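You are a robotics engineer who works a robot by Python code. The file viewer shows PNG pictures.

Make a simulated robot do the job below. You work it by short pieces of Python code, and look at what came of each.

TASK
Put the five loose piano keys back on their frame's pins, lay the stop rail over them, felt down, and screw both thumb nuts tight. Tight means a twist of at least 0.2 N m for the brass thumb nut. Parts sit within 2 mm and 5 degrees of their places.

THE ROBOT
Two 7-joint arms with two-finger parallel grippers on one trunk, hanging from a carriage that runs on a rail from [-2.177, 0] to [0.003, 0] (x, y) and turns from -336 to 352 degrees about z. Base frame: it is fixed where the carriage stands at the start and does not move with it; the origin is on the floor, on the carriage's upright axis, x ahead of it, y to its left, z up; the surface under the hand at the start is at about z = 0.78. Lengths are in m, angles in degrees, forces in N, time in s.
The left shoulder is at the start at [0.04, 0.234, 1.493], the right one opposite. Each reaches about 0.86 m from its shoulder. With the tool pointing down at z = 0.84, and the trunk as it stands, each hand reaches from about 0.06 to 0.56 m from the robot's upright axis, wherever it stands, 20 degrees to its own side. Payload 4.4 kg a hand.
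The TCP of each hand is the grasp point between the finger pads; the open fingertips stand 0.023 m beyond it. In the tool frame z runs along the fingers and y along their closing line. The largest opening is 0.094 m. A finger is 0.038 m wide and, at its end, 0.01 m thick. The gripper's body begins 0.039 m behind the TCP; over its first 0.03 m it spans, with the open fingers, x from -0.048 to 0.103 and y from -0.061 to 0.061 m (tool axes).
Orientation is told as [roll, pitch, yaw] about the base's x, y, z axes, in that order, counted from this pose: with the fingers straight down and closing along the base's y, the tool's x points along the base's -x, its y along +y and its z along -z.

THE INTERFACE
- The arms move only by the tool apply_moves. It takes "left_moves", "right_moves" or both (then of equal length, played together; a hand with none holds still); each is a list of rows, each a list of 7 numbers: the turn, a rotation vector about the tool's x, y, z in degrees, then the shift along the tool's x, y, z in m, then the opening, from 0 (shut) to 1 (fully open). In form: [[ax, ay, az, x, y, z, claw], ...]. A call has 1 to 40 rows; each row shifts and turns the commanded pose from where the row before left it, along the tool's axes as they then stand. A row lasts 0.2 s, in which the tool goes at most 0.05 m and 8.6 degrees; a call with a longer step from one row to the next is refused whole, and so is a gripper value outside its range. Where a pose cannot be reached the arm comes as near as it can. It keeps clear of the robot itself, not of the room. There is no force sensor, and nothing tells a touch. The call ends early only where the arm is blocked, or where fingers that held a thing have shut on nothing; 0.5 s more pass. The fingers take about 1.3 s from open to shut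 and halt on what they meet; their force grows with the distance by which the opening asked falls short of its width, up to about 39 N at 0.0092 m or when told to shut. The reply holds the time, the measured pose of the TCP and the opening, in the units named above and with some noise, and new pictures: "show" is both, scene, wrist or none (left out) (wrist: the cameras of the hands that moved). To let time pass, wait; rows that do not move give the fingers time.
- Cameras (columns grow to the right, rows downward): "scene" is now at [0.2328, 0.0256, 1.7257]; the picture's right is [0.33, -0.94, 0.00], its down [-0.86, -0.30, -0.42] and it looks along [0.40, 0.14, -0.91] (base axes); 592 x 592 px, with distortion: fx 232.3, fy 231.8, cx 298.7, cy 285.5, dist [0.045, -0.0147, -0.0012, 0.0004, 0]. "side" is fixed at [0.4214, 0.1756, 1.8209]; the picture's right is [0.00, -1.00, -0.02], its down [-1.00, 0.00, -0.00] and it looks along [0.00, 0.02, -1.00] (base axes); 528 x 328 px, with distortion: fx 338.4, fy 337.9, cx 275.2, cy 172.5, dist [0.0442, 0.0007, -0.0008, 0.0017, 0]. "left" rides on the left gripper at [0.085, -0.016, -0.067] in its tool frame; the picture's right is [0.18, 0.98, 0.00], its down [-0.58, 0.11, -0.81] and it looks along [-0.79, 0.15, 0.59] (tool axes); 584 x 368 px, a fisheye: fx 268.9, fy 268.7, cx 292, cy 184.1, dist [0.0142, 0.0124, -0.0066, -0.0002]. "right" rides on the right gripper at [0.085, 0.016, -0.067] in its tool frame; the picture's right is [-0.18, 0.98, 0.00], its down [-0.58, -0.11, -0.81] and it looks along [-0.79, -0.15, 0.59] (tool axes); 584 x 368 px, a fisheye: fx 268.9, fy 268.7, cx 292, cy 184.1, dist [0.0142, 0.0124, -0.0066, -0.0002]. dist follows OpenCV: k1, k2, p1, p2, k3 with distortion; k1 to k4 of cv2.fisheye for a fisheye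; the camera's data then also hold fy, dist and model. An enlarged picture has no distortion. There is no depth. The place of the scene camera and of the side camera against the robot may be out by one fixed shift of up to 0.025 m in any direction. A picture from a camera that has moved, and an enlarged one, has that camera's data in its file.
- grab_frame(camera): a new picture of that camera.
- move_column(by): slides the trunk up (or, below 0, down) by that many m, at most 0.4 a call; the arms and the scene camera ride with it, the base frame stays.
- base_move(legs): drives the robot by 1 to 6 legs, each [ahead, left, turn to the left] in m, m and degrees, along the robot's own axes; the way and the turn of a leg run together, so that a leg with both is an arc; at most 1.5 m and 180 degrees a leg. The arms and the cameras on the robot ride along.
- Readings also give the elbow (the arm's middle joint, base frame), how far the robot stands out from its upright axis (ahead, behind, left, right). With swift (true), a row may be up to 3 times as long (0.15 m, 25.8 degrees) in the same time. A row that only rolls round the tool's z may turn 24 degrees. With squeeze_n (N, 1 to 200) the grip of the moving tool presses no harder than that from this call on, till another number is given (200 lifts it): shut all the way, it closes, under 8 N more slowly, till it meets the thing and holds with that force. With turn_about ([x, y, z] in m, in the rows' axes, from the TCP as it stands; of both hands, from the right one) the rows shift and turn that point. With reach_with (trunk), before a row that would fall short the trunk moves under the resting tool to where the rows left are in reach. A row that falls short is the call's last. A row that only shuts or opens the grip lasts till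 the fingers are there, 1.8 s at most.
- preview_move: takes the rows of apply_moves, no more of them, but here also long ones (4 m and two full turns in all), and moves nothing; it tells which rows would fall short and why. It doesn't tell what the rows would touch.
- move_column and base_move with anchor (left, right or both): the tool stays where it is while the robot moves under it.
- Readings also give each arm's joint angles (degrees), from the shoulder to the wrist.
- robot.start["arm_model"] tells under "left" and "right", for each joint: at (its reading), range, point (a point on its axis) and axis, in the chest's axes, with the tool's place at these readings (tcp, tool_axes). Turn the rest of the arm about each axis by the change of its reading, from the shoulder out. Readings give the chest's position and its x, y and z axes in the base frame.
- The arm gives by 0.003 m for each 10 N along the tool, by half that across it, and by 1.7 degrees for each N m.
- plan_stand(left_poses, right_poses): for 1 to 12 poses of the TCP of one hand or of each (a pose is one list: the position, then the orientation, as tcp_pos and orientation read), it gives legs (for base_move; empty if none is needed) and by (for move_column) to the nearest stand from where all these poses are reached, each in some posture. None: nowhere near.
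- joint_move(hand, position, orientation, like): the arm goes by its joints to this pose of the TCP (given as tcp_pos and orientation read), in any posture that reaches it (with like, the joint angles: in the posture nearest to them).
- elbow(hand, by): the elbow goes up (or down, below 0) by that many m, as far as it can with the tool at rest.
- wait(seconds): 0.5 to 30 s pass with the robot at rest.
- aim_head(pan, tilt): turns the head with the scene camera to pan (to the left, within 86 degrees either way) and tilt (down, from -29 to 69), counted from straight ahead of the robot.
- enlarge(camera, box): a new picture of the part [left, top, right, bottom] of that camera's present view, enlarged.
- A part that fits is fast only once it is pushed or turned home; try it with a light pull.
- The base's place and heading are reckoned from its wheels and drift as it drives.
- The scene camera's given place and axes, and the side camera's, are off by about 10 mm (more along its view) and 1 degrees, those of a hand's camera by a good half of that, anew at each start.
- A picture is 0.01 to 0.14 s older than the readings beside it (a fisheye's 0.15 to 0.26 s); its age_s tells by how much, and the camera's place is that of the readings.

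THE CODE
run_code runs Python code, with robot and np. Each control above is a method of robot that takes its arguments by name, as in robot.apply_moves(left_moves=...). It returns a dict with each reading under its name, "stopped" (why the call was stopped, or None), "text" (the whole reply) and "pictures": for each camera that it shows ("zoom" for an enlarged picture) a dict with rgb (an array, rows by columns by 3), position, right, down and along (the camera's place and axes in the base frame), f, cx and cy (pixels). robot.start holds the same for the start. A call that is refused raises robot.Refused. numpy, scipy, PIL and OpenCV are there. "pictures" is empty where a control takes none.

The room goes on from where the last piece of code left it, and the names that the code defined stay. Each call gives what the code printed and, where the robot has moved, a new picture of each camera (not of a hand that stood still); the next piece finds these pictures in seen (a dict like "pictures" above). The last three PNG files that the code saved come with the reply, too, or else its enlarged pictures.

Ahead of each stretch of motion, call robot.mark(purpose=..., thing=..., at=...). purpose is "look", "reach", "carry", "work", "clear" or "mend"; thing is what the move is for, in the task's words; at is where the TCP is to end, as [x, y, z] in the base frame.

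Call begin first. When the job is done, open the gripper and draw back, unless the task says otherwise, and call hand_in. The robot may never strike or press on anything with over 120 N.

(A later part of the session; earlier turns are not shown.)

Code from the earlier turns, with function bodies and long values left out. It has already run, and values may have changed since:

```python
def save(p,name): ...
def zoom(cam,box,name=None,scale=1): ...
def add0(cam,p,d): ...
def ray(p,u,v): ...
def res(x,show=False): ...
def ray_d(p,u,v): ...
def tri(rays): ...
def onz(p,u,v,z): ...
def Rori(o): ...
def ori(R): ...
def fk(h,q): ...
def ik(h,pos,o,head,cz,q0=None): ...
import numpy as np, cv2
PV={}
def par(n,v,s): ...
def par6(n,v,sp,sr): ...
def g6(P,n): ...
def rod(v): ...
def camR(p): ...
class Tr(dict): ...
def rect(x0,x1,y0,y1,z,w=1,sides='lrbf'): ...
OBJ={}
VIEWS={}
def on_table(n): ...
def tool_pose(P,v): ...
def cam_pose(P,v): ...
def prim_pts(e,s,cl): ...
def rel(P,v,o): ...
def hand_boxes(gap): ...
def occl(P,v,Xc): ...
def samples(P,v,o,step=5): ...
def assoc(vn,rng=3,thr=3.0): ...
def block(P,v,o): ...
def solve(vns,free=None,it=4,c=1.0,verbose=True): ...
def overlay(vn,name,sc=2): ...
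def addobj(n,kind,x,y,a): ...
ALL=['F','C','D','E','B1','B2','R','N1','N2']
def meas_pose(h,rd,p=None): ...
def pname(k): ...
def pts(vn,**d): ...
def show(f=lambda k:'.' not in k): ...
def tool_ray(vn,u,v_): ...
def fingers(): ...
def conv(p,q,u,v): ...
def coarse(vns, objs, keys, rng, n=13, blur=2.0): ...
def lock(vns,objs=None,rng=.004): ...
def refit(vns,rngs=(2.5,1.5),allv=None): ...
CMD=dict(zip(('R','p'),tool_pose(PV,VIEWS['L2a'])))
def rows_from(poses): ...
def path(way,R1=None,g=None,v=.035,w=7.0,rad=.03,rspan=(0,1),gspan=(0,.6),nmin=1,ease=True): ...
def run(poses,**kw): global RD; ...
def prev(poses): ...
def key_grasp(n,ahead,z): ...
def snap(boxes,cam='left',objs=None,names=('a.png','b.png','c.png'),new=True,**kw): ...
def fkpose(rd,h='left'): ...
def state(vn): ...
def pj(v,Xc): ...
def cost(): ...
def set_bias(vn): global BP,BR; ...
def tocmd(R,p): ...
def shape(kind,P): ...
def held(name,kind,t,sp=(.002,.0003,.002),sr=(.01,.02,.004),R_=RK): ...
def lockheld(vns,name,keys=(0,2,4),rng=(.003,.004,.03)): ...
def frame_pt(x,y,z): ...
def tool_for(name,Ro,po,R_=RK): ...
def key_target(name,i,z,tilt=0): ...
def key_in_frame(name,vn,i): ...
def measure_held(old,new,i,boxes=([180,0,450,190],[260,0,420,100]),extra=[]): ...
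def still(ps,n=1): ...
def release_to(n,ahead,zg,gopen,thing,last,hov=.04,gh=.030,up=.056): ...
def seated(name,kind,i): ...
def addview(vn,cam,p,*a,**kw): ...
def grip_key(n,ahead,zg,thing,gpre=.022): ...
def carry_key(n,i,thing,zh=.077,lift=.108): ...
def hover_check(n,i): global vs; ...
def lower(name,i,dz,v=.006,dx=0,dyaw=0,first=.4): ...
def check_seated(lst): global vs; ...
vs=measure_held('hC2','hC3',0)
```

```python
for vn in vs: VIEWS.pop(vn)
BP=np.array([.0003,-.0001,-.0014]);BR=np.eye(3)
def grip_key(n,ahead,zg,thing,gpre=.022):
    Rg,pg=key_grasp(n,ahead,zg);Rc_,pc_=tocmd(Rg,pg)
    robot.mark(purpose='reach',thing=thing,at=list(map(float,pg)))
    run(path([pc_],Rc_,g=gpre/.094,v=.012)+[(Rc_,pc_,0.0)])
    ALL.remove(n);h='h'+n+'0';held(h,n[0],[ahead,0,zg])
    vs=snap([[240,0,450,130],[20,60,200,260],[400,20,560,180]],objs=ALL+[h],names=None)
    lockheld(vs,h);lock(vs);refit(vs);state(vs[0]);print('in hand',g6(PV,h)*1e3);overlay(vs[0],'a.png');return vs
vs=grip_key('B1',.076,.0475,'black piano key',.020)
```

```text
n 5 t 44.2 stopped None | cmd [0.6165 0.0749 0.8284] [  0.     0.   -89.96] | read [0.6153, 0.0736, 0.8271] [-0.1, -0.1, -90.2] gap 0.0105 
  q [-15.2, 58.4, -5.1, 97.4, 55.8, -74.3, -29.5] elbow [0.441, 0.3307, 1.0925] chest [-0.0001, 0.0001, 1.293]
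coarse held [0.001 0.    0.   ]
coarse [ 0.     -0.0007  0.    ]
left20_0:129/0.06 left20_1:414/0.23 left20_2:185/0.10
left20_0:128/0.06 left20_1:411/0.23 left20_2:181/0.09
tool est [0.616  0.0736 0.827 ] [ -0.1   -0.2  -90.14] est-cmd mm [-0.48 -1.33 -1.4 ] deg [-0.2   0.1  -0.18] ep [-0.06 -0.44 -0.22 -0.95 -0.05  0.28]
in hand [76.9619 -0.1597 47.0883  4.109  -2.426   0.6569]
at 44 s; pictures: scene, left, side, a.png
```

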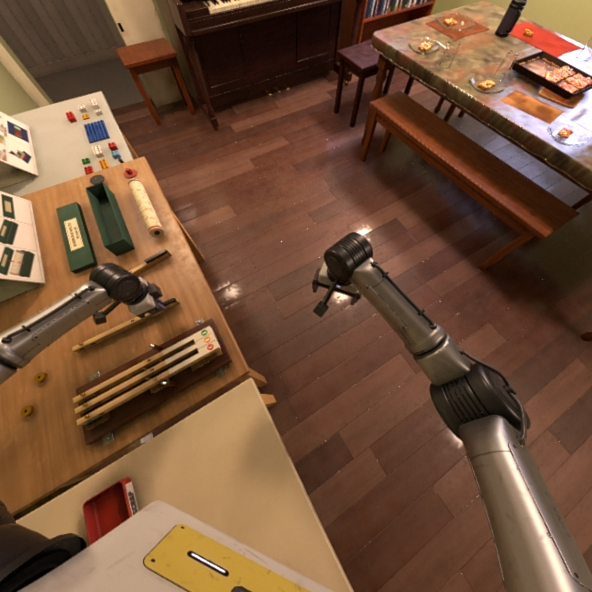

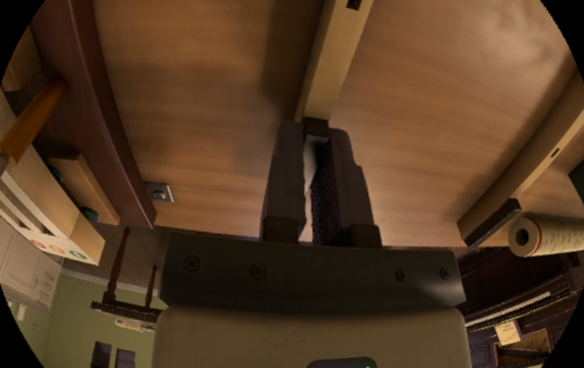

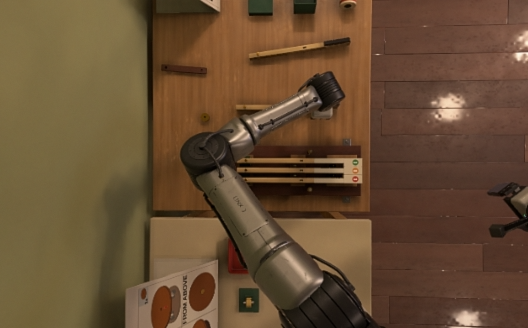

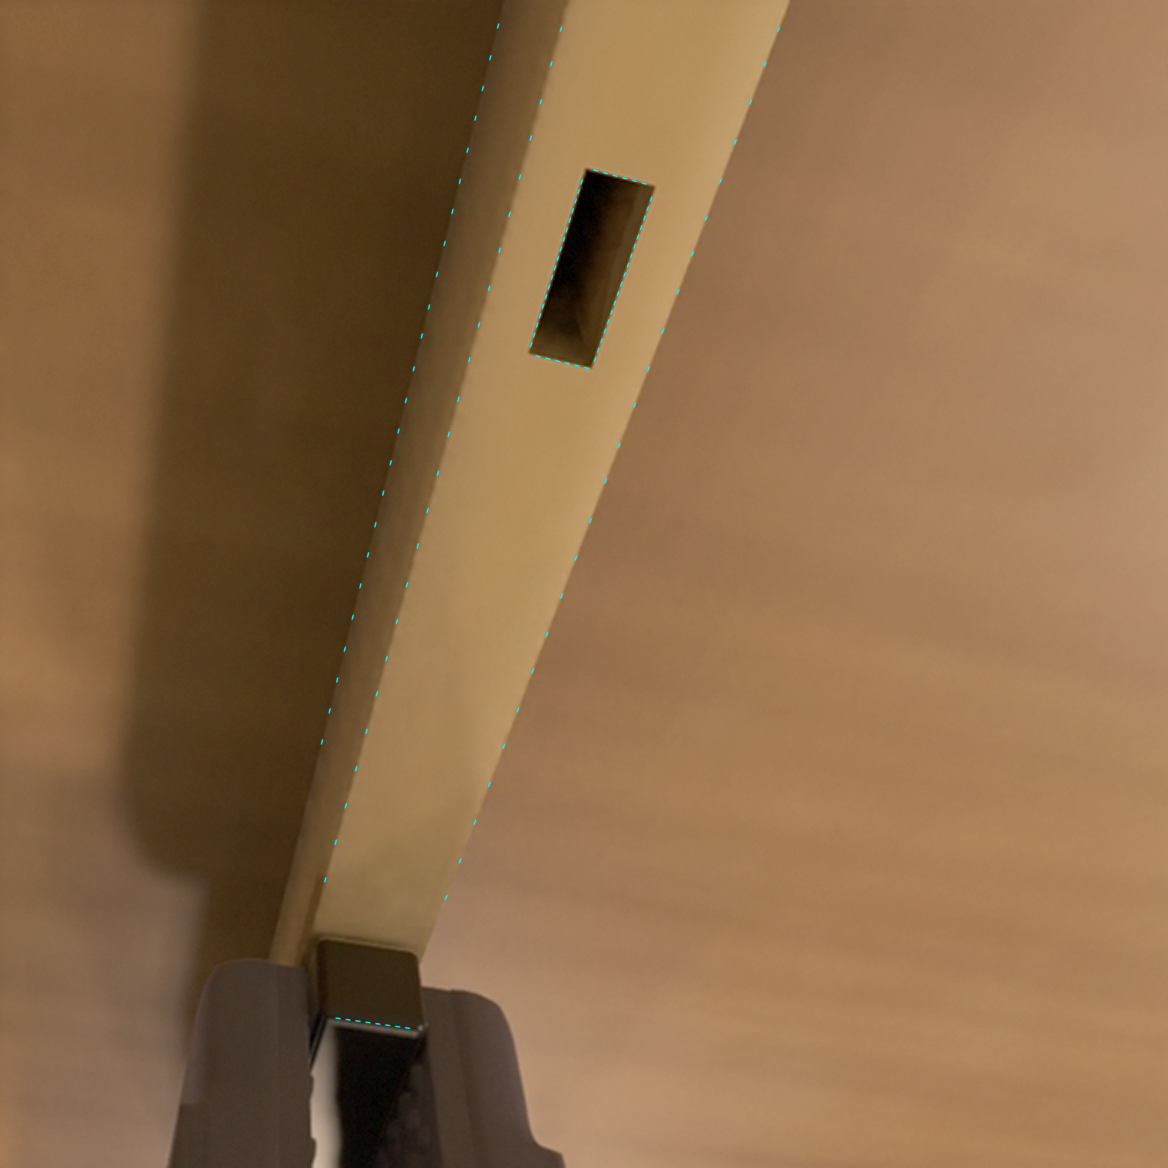

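```python
robot.mark(purpose='carry',thing='black piano key',at=list(map(float,key_target('hB10',1,PV['zw'])[1])))
run(path([CMD['p']+[0,0,.04]],v=.015))
def inhand_only(old,new):
    held(new,OBJ[old][0],g6(PV,old)[:3])
    for j in range(3,6): PV[f'{new}.{j}']=PV[f'{old}.{j}']
    v_=snap([[240,0,450,130]],objs=[new],names=None);lockheld(v_,new);overlay(v_[0],'a.png');VIEWS.pop(v_[0]);print('in hand',g6(PV,new)*1e3);return g6(PV,new)-g6(PV,old)
d=inhand_only('hB10','tmp')
if abs(d[2])<.0015 and abs(d[4])<.02 and RD['left_finger_gap']>.0098:
    carry_key('B1',1,'black piano key',lift=.070,zh=.079);hover_check('B1',1)
```

```text
n 4 t 45.4 stopped None | cmd [0.6165 0.0749 0.8684] [  0.     0.   -89.96] | read [0.6152, 0.0726, 0.8685] [-0.1, -0.2, -90.2] gap 0.0105 
  q [-18.4, 62.3, -0.9, 102.6, 59.2, -76.8, -26.9] elbow [0.4487, 0.3375, 1.1182] chest [-0.0001, 0.0001, 1.2929]
coarse held [-0.0005  0.     -0.025 ]
in hand [76.8083 -0.0809 47.2994  4.5805 -7.9667  2.2984]
min key bottom over post 0.11170320674384282
n 13 t 48.2 stopped None | cmd [0.4143 0.0638 0.9055] [  0.24   0.14 -89.96] | read [0.4155, 0.0634, 0.9045] [0.0, 0.0, -90.1] gap 0.0105 
  q [-36.8, 56.6, 0.9, 138.4, 42.8, -86.5, -0.5] elbow [0.3909, 0.3871, 1.1099] chest [-0.0001, 0.0001, 1.2928]
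coarse held [-0.0005  0.     -0.02  ]
coarse [-0.0007 -0.0007  0.0027]
left22_0:630/0.12 left22_1:654/0.16
left22_0:628/0.12 left22_1:643/0.12
tool est [0.415  0.0638 0.9075] [  0.05  -0.04 -90.1 ] est-cmd mm [0.7  0.02 2.  ] deg [-0.18  0.19 -0.14] ep [-0.6  -0.78  2.33 -1.01  0.06 -0.63]
key: hole-pin mm [ 0.71 -0.15 40.88] front [ 0.45 -0.15 41.03] pitch,roll,yaw deg [-0.08  0.34 -0.14] in hand [76.96 -0.13 47.14  6.72 -0.68  0.63]
coarse [ 0.0013  0.0033 -0.0033]
scene22_0:292/0.14 scene22_1:155/0.30
left22_0:628/0.10 left22_1:641/0.12 scene22_0:290/0.11 scene22_1:144/0.21
tool est [0.415  0.0638 0.9074] [  0.09  -0.04 -90.09] est-cmd mm [0.66 0.01 1.98] deg [-0.18  0.15 -0.13] ep [-0.64 -0.79  2.3  -0.94 -0.66 -0.4 ]
key: hole-pin mm [ 0.69 -0.25 40.8 ] front [ 0.48 -0.25 41.33] pitch,roll,yaw deg [-0.27  0.31 -0.11] in hand [76.88 -0.13 47.19  6.92 -4.14  0.45]
at 48 s; pictures: scene, left, side, a.png, b.png
```

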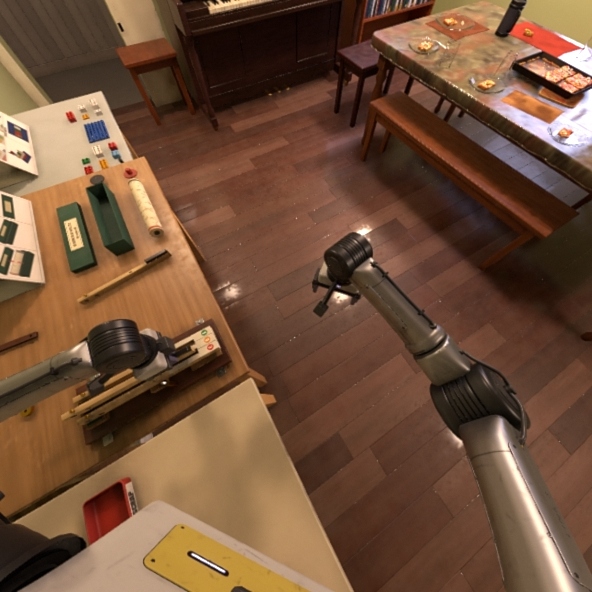

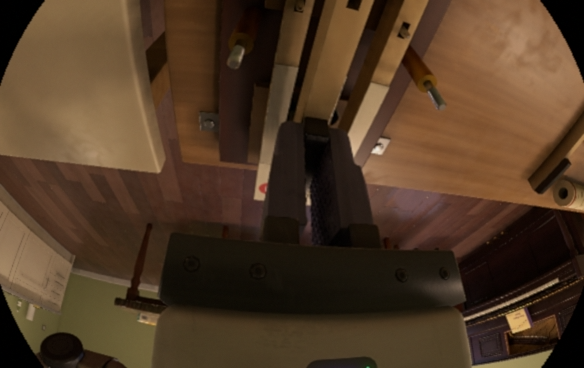

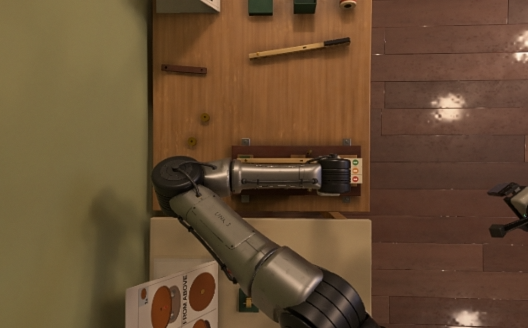

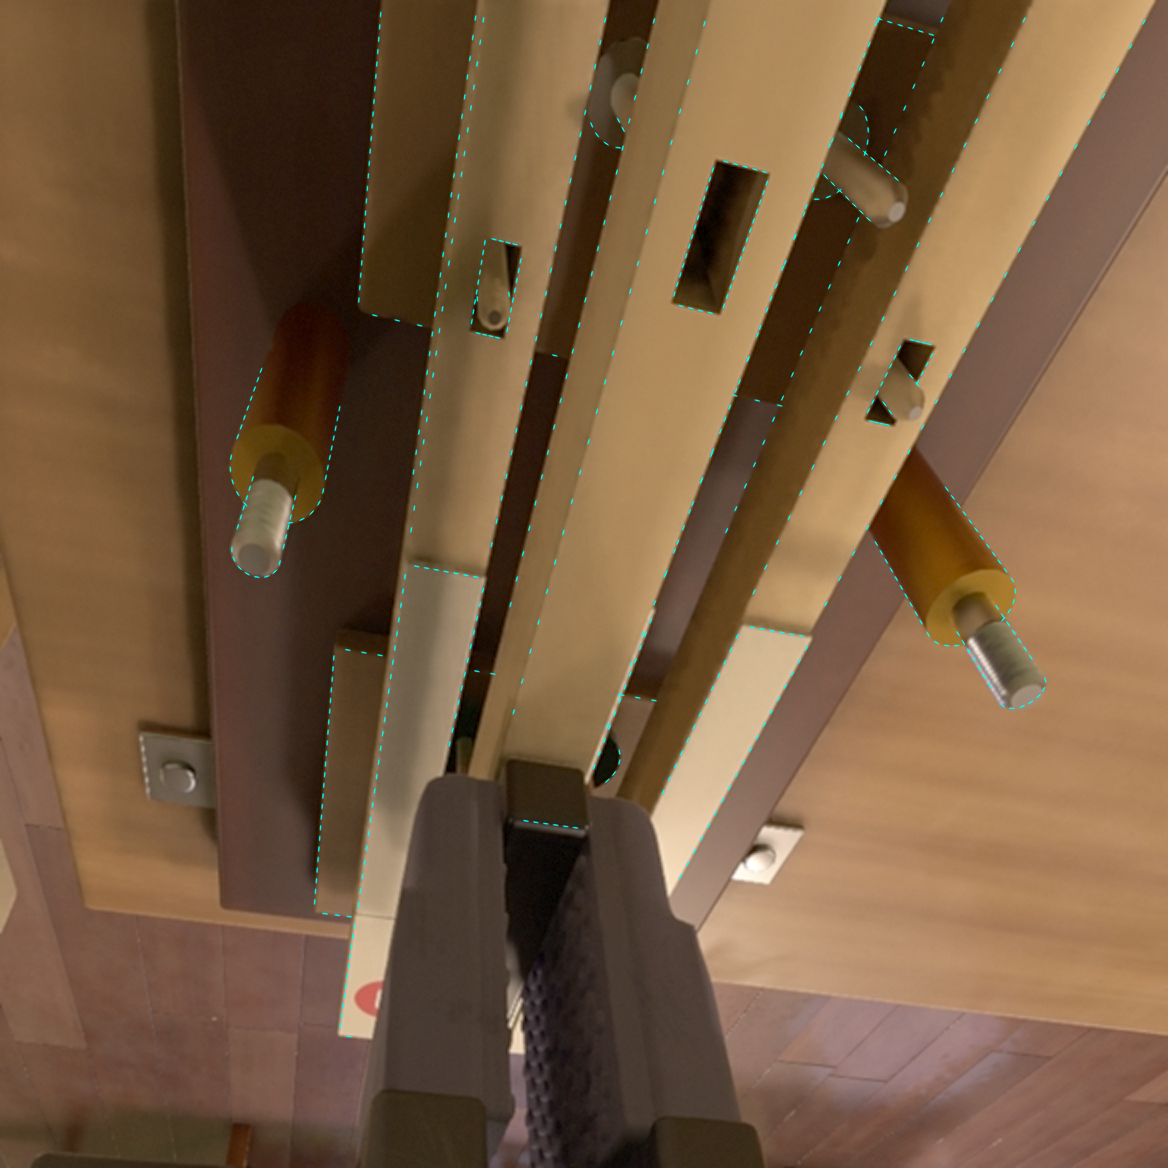

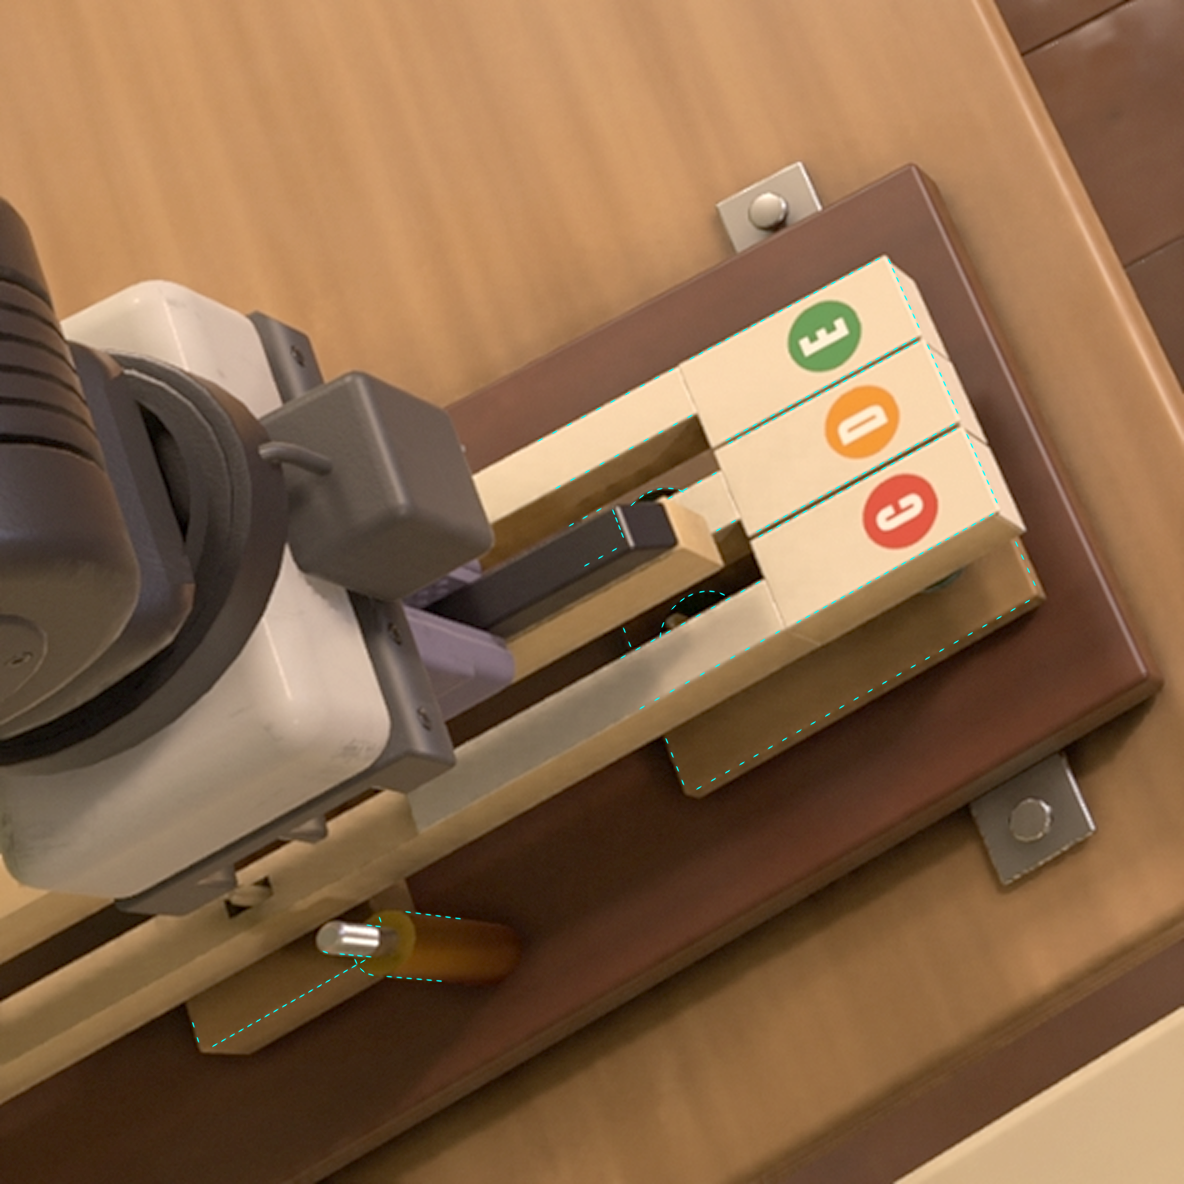

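```python
for vn in [n for n in VIEWS if n.startswith('scene22')]: VIEWS.pop(vn)
PV['hB11.4']=-.006
BP[2]=0.0003;BP[1]-=.0006;BP[0]-=.0001
lower('hB11',1,.0265,first=.4)
vs=measure_held('hB11','hB12',1)
```

```text
n 5 t 49.3 stopped None | cmd [0.4136 0.0643 0.8923] [  0.54   0.52 -89.85] | read [0.4124, 0.0635, 0.8917] [0.5, 0.5, -90.2] gap 0.0105 
  q [-35.7, 55.7, -1.5, 136.9, 40.5, -86.0, -0.7] elbow [0.3854, 0.3858, 1.1027] chest [-0.0002, 0.0, 1.2928]
coarse held [0. 0. 0.]
coarse [0.     0.0007 0.0007]
left23_0:626/0.10 left23_1:655/0.13
left23_0:620/0.10 left23_1:650/0.12
tool est [0.4142 0.0643 0.8928] [  0.28   0.28 -90.06] est-cmd mm [ 0.55 -0.05  0.46] deg [-0.24  0.27 -0.21] ep [ 0.45  0.4   0.42 -4.13  4.24  1.66]
key: hole-pin mm [ 0.04  0.59 26.51] front [-0.17  0.59 25.96] pitch,roll,yaw deg [ 0.28  0.15 -0.11] in hand [76.95 -0.1  47.31  7.47  0.03  0.91]
at 49 s; pictures: scene, left, side, a.png
```

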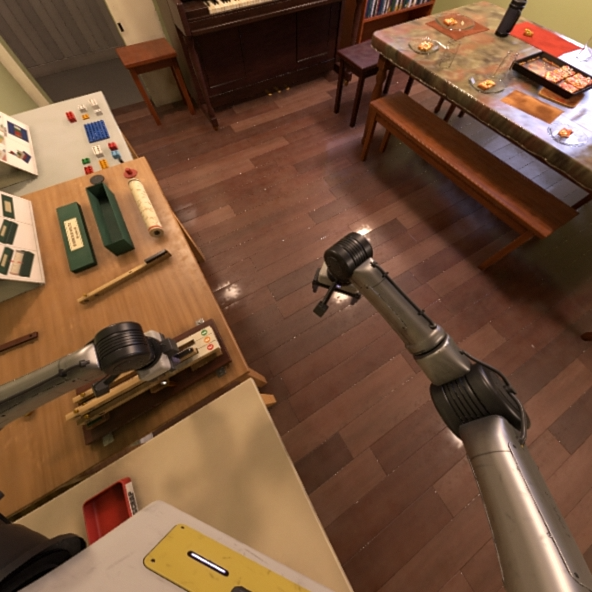

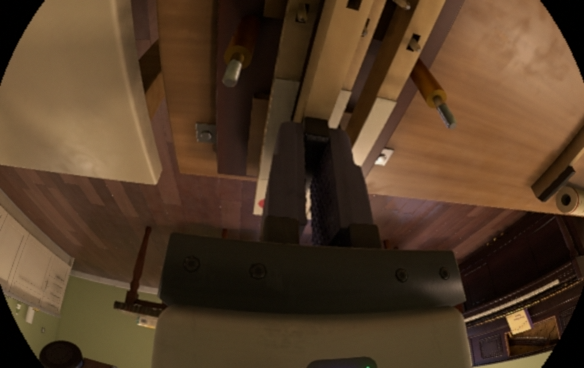

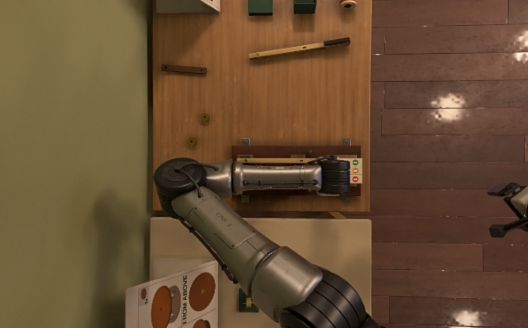

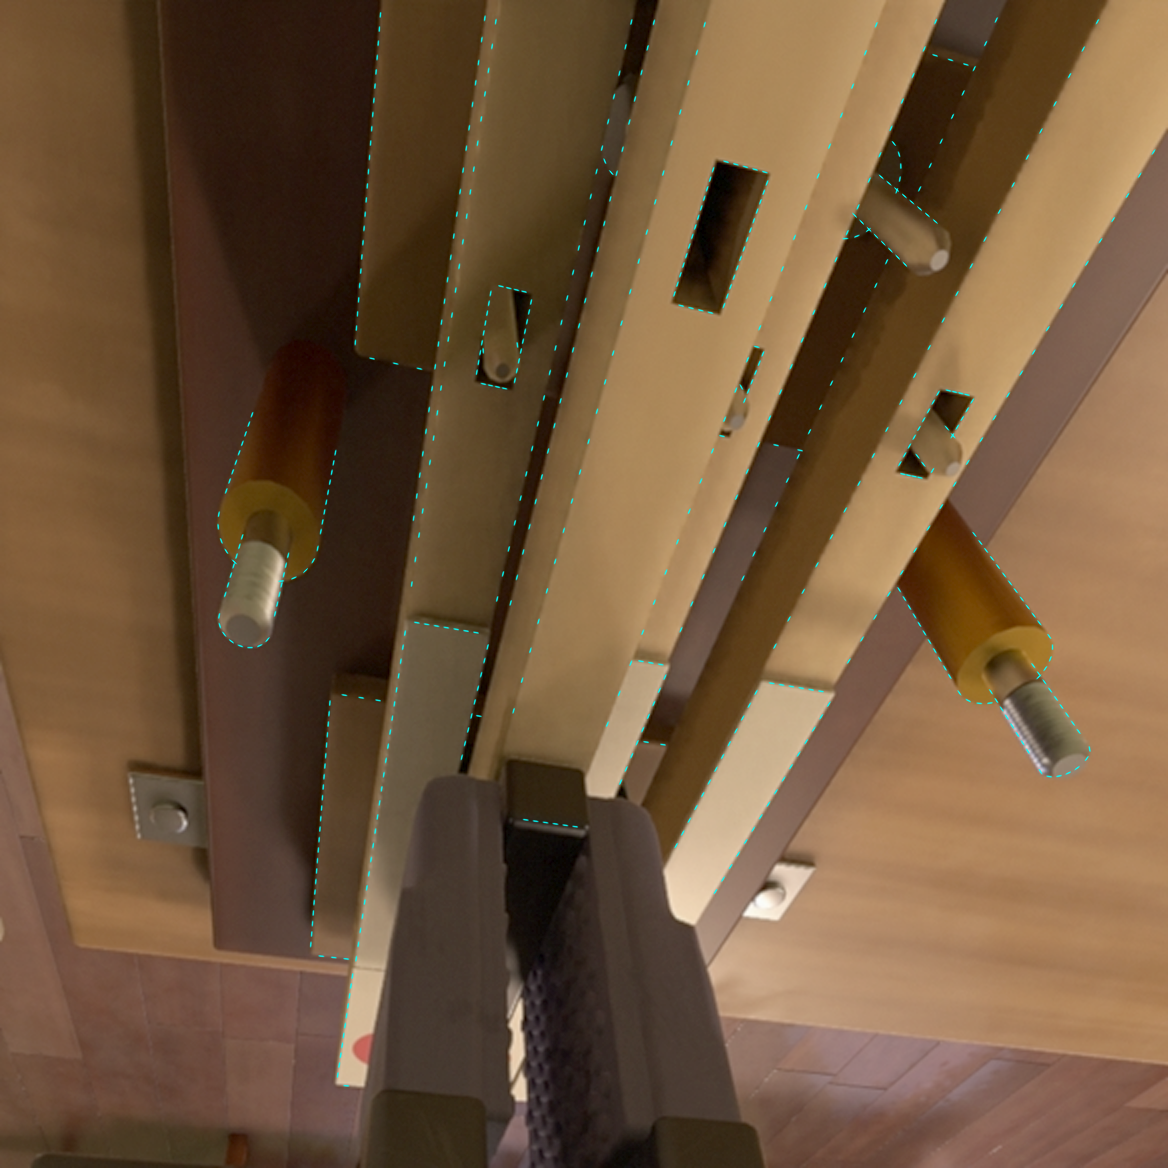

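```python
BR=rod([0,0,np.radians(-.21)]);BP[0]=.0004;BP[1]=-.0007;BP[2]=-.0003;PV['hB11.4']=-.004
lower('hB11',1,.0013,first=.3)
vs=measure_held('hB12','hB13',1)
```

```text
n 7 t 50.9 stopped None | cmd [0.4138 0.0644 0.8678] [  0.4    0.23 -89.77] | read [0.4121, 0.0629, 0.8664] [0.4, 0.4, -90.2] gap 0.0105 
  q [-34.4, 53.9, -4.9, 133.2, 37.8, -83.5, -2.2] elbow [0.3799, 0.3815, 1.0928] chest [-0.0, 0.0001, 1.2929]
coarse held [0. 0. 0.]
coarse [0.0013 0.0007 0.0007]
left24_0:644/0.13 left24_1:546/0.16
left24_0:637/0.11 left24_1:530/0.14
tool est [0.4144 0.0636 0.8669] [  0.49   0.37 -89.99] est-cmd mm [ 0.58 -0.76 -0.9 ] deg [ 0.14 -0.1  -0.22] ep [ 1.44  0.23  0.27  0.04 -1.61  1.9 ]
key: hole-pin mm [0.63 0.03 0.94] front [0.49 0.04 0.43] pitch,roll,yaw deg [ 0.26 -0.88 -0.07] in hand [76.94  0.13 47.13 -6.74 -1.84  1.44]
at 51 s; pictures: scene, left, side, a.png
```

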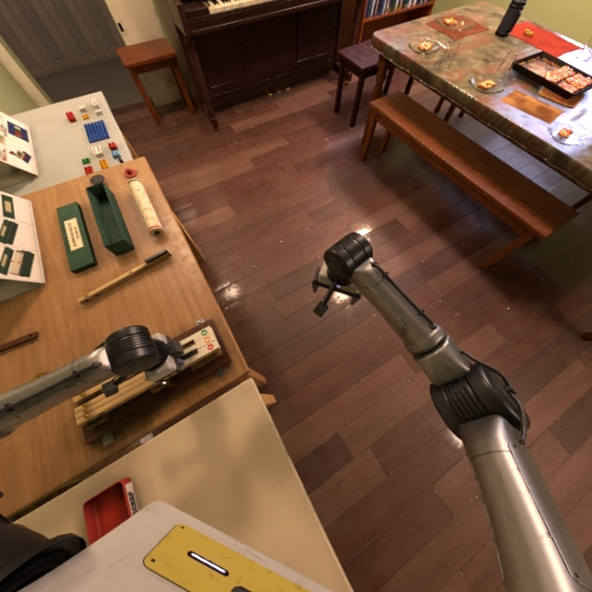

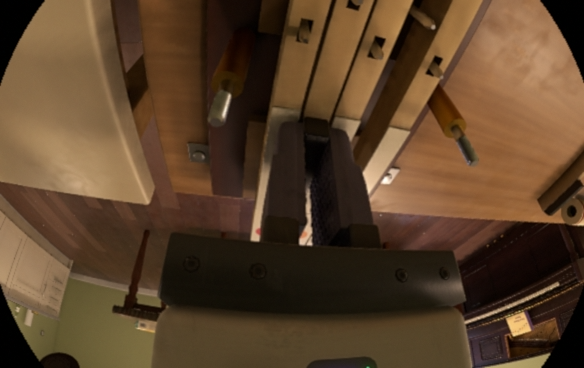

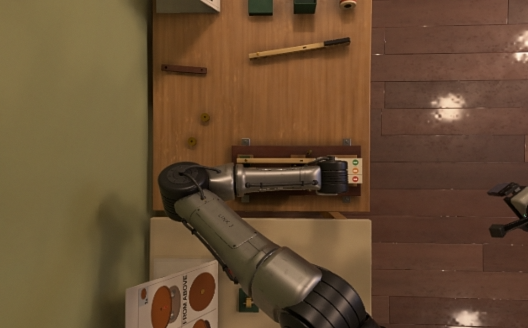

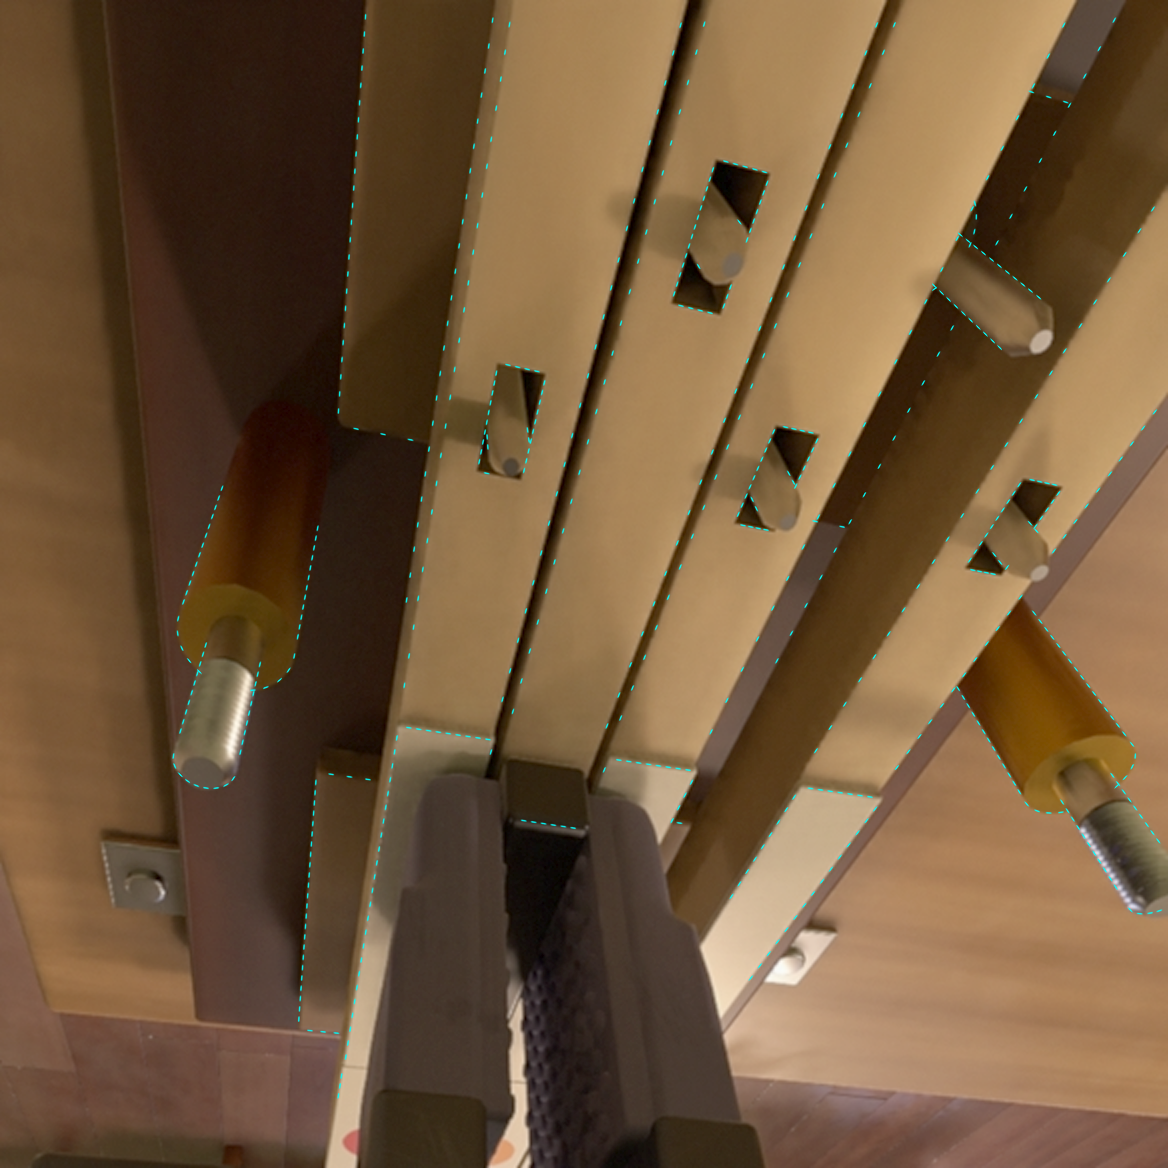

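```python
Rg,pg=key_grasp('B2',.076,.0475)
prev([(CMD['R'],CMD['p']+[0,0,.045],.2),(Rg,pg+[0,0,.03],.3),(Rg,pg,.3)])
release_to('B2',.076,.0475,.0175,'black piano key','black piano key',up=.043,hov=.024,gh=.028)
seated('sCs','B',1)
def lock(vns,objs=None,rng=.004):
    ep='ep'+VIEWS[vns[0]]['ep']
    if VIEWS[vns[0]]['cam']=='scene': coarse(vns,objs or ALL,[f'{ep}.{i}' for i in range(2)],[.002]*2)
    else: print('coarse',coarse(vns,objs or ALL,[f'{ep}.{i}' for i in range(3)],[rng]*3))
    for r_ in((6,4,2.5) if VIEWS[vns[0]]['cam']!='scene' else (3,2.5)):
        for vn in vns: assoc(vn,r_)
        solve(vns,free=lambda k:k.startswith(ep+'.'),it=3,c=r_/2,verbose=False)
check_seated([('sC',0),('sCs',1),('sD',2),('sE',4)])
```

```text
every row is in reach
n 1 t 51.7 stopped None | cmd [0.4138 0.0644 0.8678] [  0.4    0.23 -89.77] | read [0.4122, 0.0628, 0.8665] [0.5, 0.2, -90.1] gap 0.0174 
  q [-34.4, 53.9, -4.8, 133.2, 37.9, -83.5, -2.2] elbow [0.3799, 0.3815, 1.0928] chest [-0.0001, 0.0001, 1.2928]
n 17 t 55.8 stopped None | cmd [0.8024 0.0387 0.8524] [  0.     0.   -81.72] | read [0.8017, 0.0373, 0.8503] [0.0, 0.1, -82.0] gap 0.0285 
  q [28.5, 50.0, -17.9, 49.4, 53.0, -79.8, -51.3] elbow [0.5202, 0.1776, 1.0902] chest [-0.0001, 0.0001, 1.2932]
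coarse [-0.004   0.0033  0.004 ]
left25_0:20/0.12 left25_1:2/0.07 left25_2:14/0.14 scene25_0:789/0.17 scene25_1:560/0.17 side25_0:626/0.15
tool est [0.8008 0.0376 0.8506] [ -0.11   0.12 -81.83] est-cmd mm [-1.57 -1.12 -1.81] deg [ 0.1   0.13 -0.11] ep [-2.01 -0.28 -0.56 -0.82  1.08  2.35]
key: hole-pin mm [0.02 0.64 0.17] front [-0.21  0.64  0.25] pitch,roll,yaw deg [-0.03  0.47 -0.09] in hand [ 0.02  0.64  0.17 -0.55  8.29 -1.55]
key: hole-pin mm [0.52 0.15 0.42] front [0.33 0.15 0.62] pitch,roll,yaw deg [-0.11 -0.43 -0.1 ] in hand [ 0.52  0.15  0.42 -1.84 -7.43 -1.71]
key: hole-pin mm [0.14 0.55 0.16] front [-0.1   0.55  0.11] pitch,roll,yaw deg [ 0.02  0.61 -0.09] in hand [ 0.14  0.55  0.16  0.39 10.56 -1.63]
key: hole-pin mm [-0.28  0.65  0.2 ] front [-0.19  0.65  0.17] pitch,roll,yaw deg [0.01 0.52 0.04] in hand [-0.28  0.65  0.2   0.2   9.15  0.63]
at 56 s; pictures: scene, left, side, a.png, b.png
```

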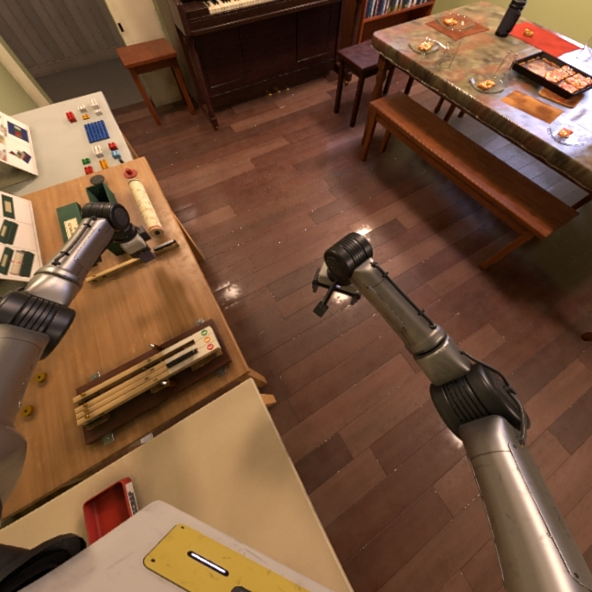

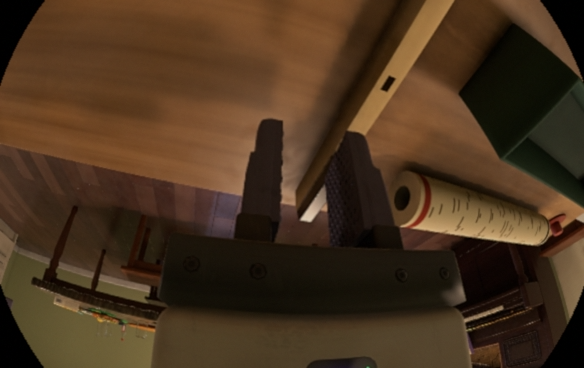

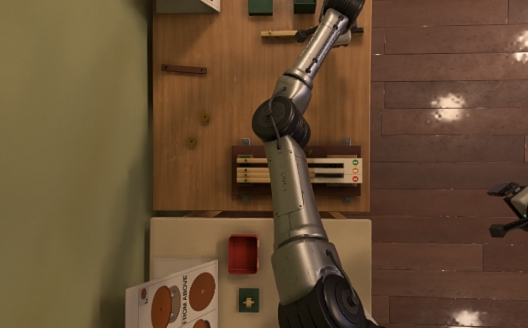

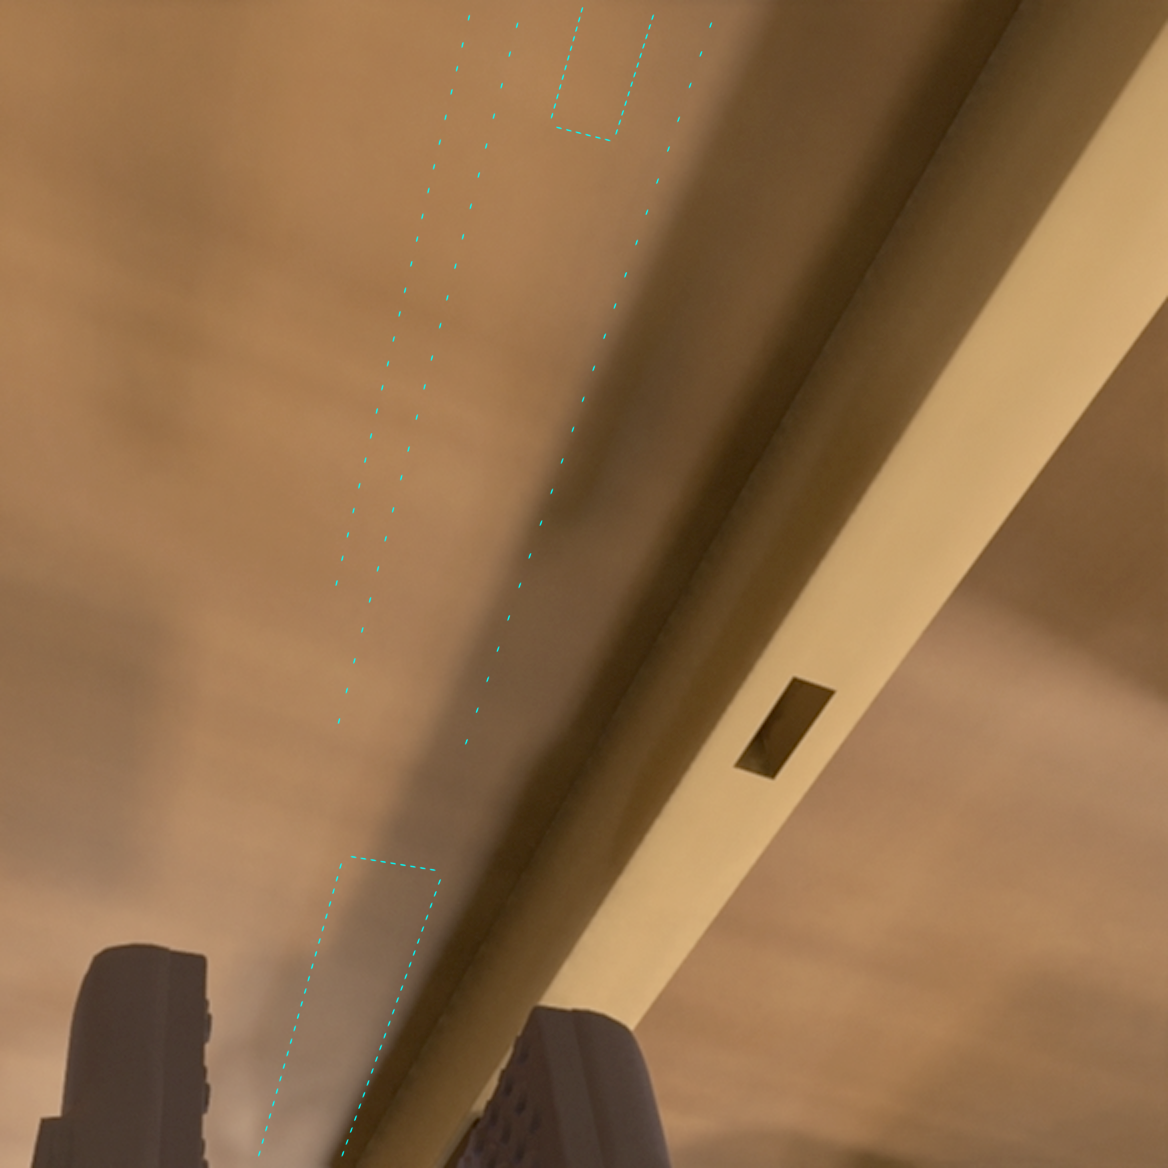

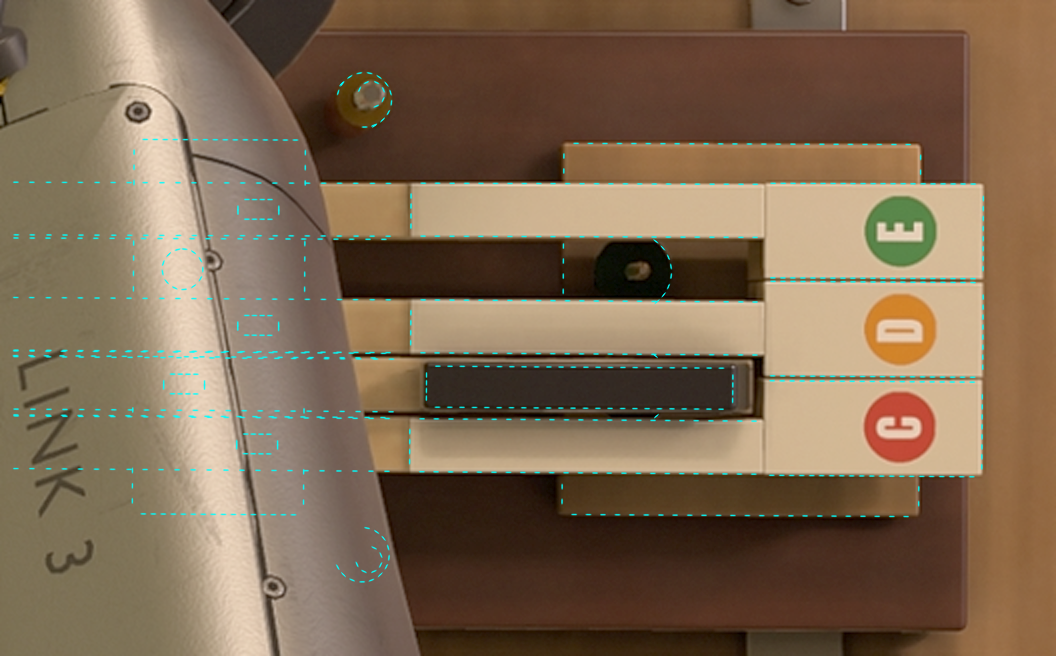

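```python
for vn in [n for n in VIEWS if n.startswith(('left25','scene25','side25'))]:
    VIEWS[vn]['objs'].remove('B2');VIEWS[vn].get('ed',{}).pop('B2',None)
VIEWS['side25_0']['mask']=[(0,0,420,656)];assoc('side25_0',1.5)
for i in range(6): PV[f'epl25.{i}']=0
ALL.remove('B2')
def hit(vn,u,v_,z):
    v=VIEWS[vn];Rc,tc=cam_pose(PV,v);p=v['p'];d=Rc@np.array([(u/2-p['cx'])/p['f'],(v_/2-p['cy'])/p['f'],1]);return tc+d*(z-tc[2])/d[2]
z=PV['zt']+PV['bh'];s=hit('left25_0',785,728,z);a=hit('left25_0',637,1029,z);b=hit('left25_0',1167,300,z)-a
print(s,np.degrees(np.arctan2(-b[0],b[1])))
addobj('B3','B',s[0],s[1],np.arctan2(-b[0],b[1]));ALL.append('B3')
for vn in vs: VIEWS[vn]['objs'].append('B3')
vc=snap([[80,200,185,305]],cam='scene',new=False,names=None)
vd=snap([[250,0,375,78],[145,55,255,155]],cam='side',new=False,names=None)
print(coarse(vc+vd[:1],['B3'],['B3.x','B3.y','B3.a'],[.004,.004,.01]))
for r_ in (4,2.5):
    for vn in vc+vd: assoc(vn,r_)
    solve(vc+vd,free=lambda k:k.startswith('B3'),verbose=False)
lock(vs);refit(vs+vc+vd);state(vs[0]);show(lambda k:k.startswith(('B2','B3')))
overlay(vs[0],'a.png');overlay(vd[0],'b.png');overlay(vd[1],'c.png')
```

```text
[0.8359 0.0761 0.8011] 1.0149981169115747
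[-0.0007  0.     -0.0067]
coarse [ 0.      0.     -0.0007]
left25_0:94/0.08 left25_2:82/0.07 scene25_2:75/0.08 side25_1:37/0.06 side25_2:107/0.04
tool est [0.8024 0.0381 0.8506] [ -0.02   0.08 -82.03] est-cmd mm [ 0.04 -0.54 -1.74] deg [ 0.08  0.03 -0.31] ep [-0.4   0.3  -0.49 -1.27 -0.64 -1.14]
B2.x=791.47(0.34)  B2.y=113.87(0.49)  B2.a=144.49(0.89)  B3.x=835.13(0.39)  B3.y=76.35(0.53)  B3.a=14.48(1.29)
at 56 s; pictures: a.png, b.png, c.png
```

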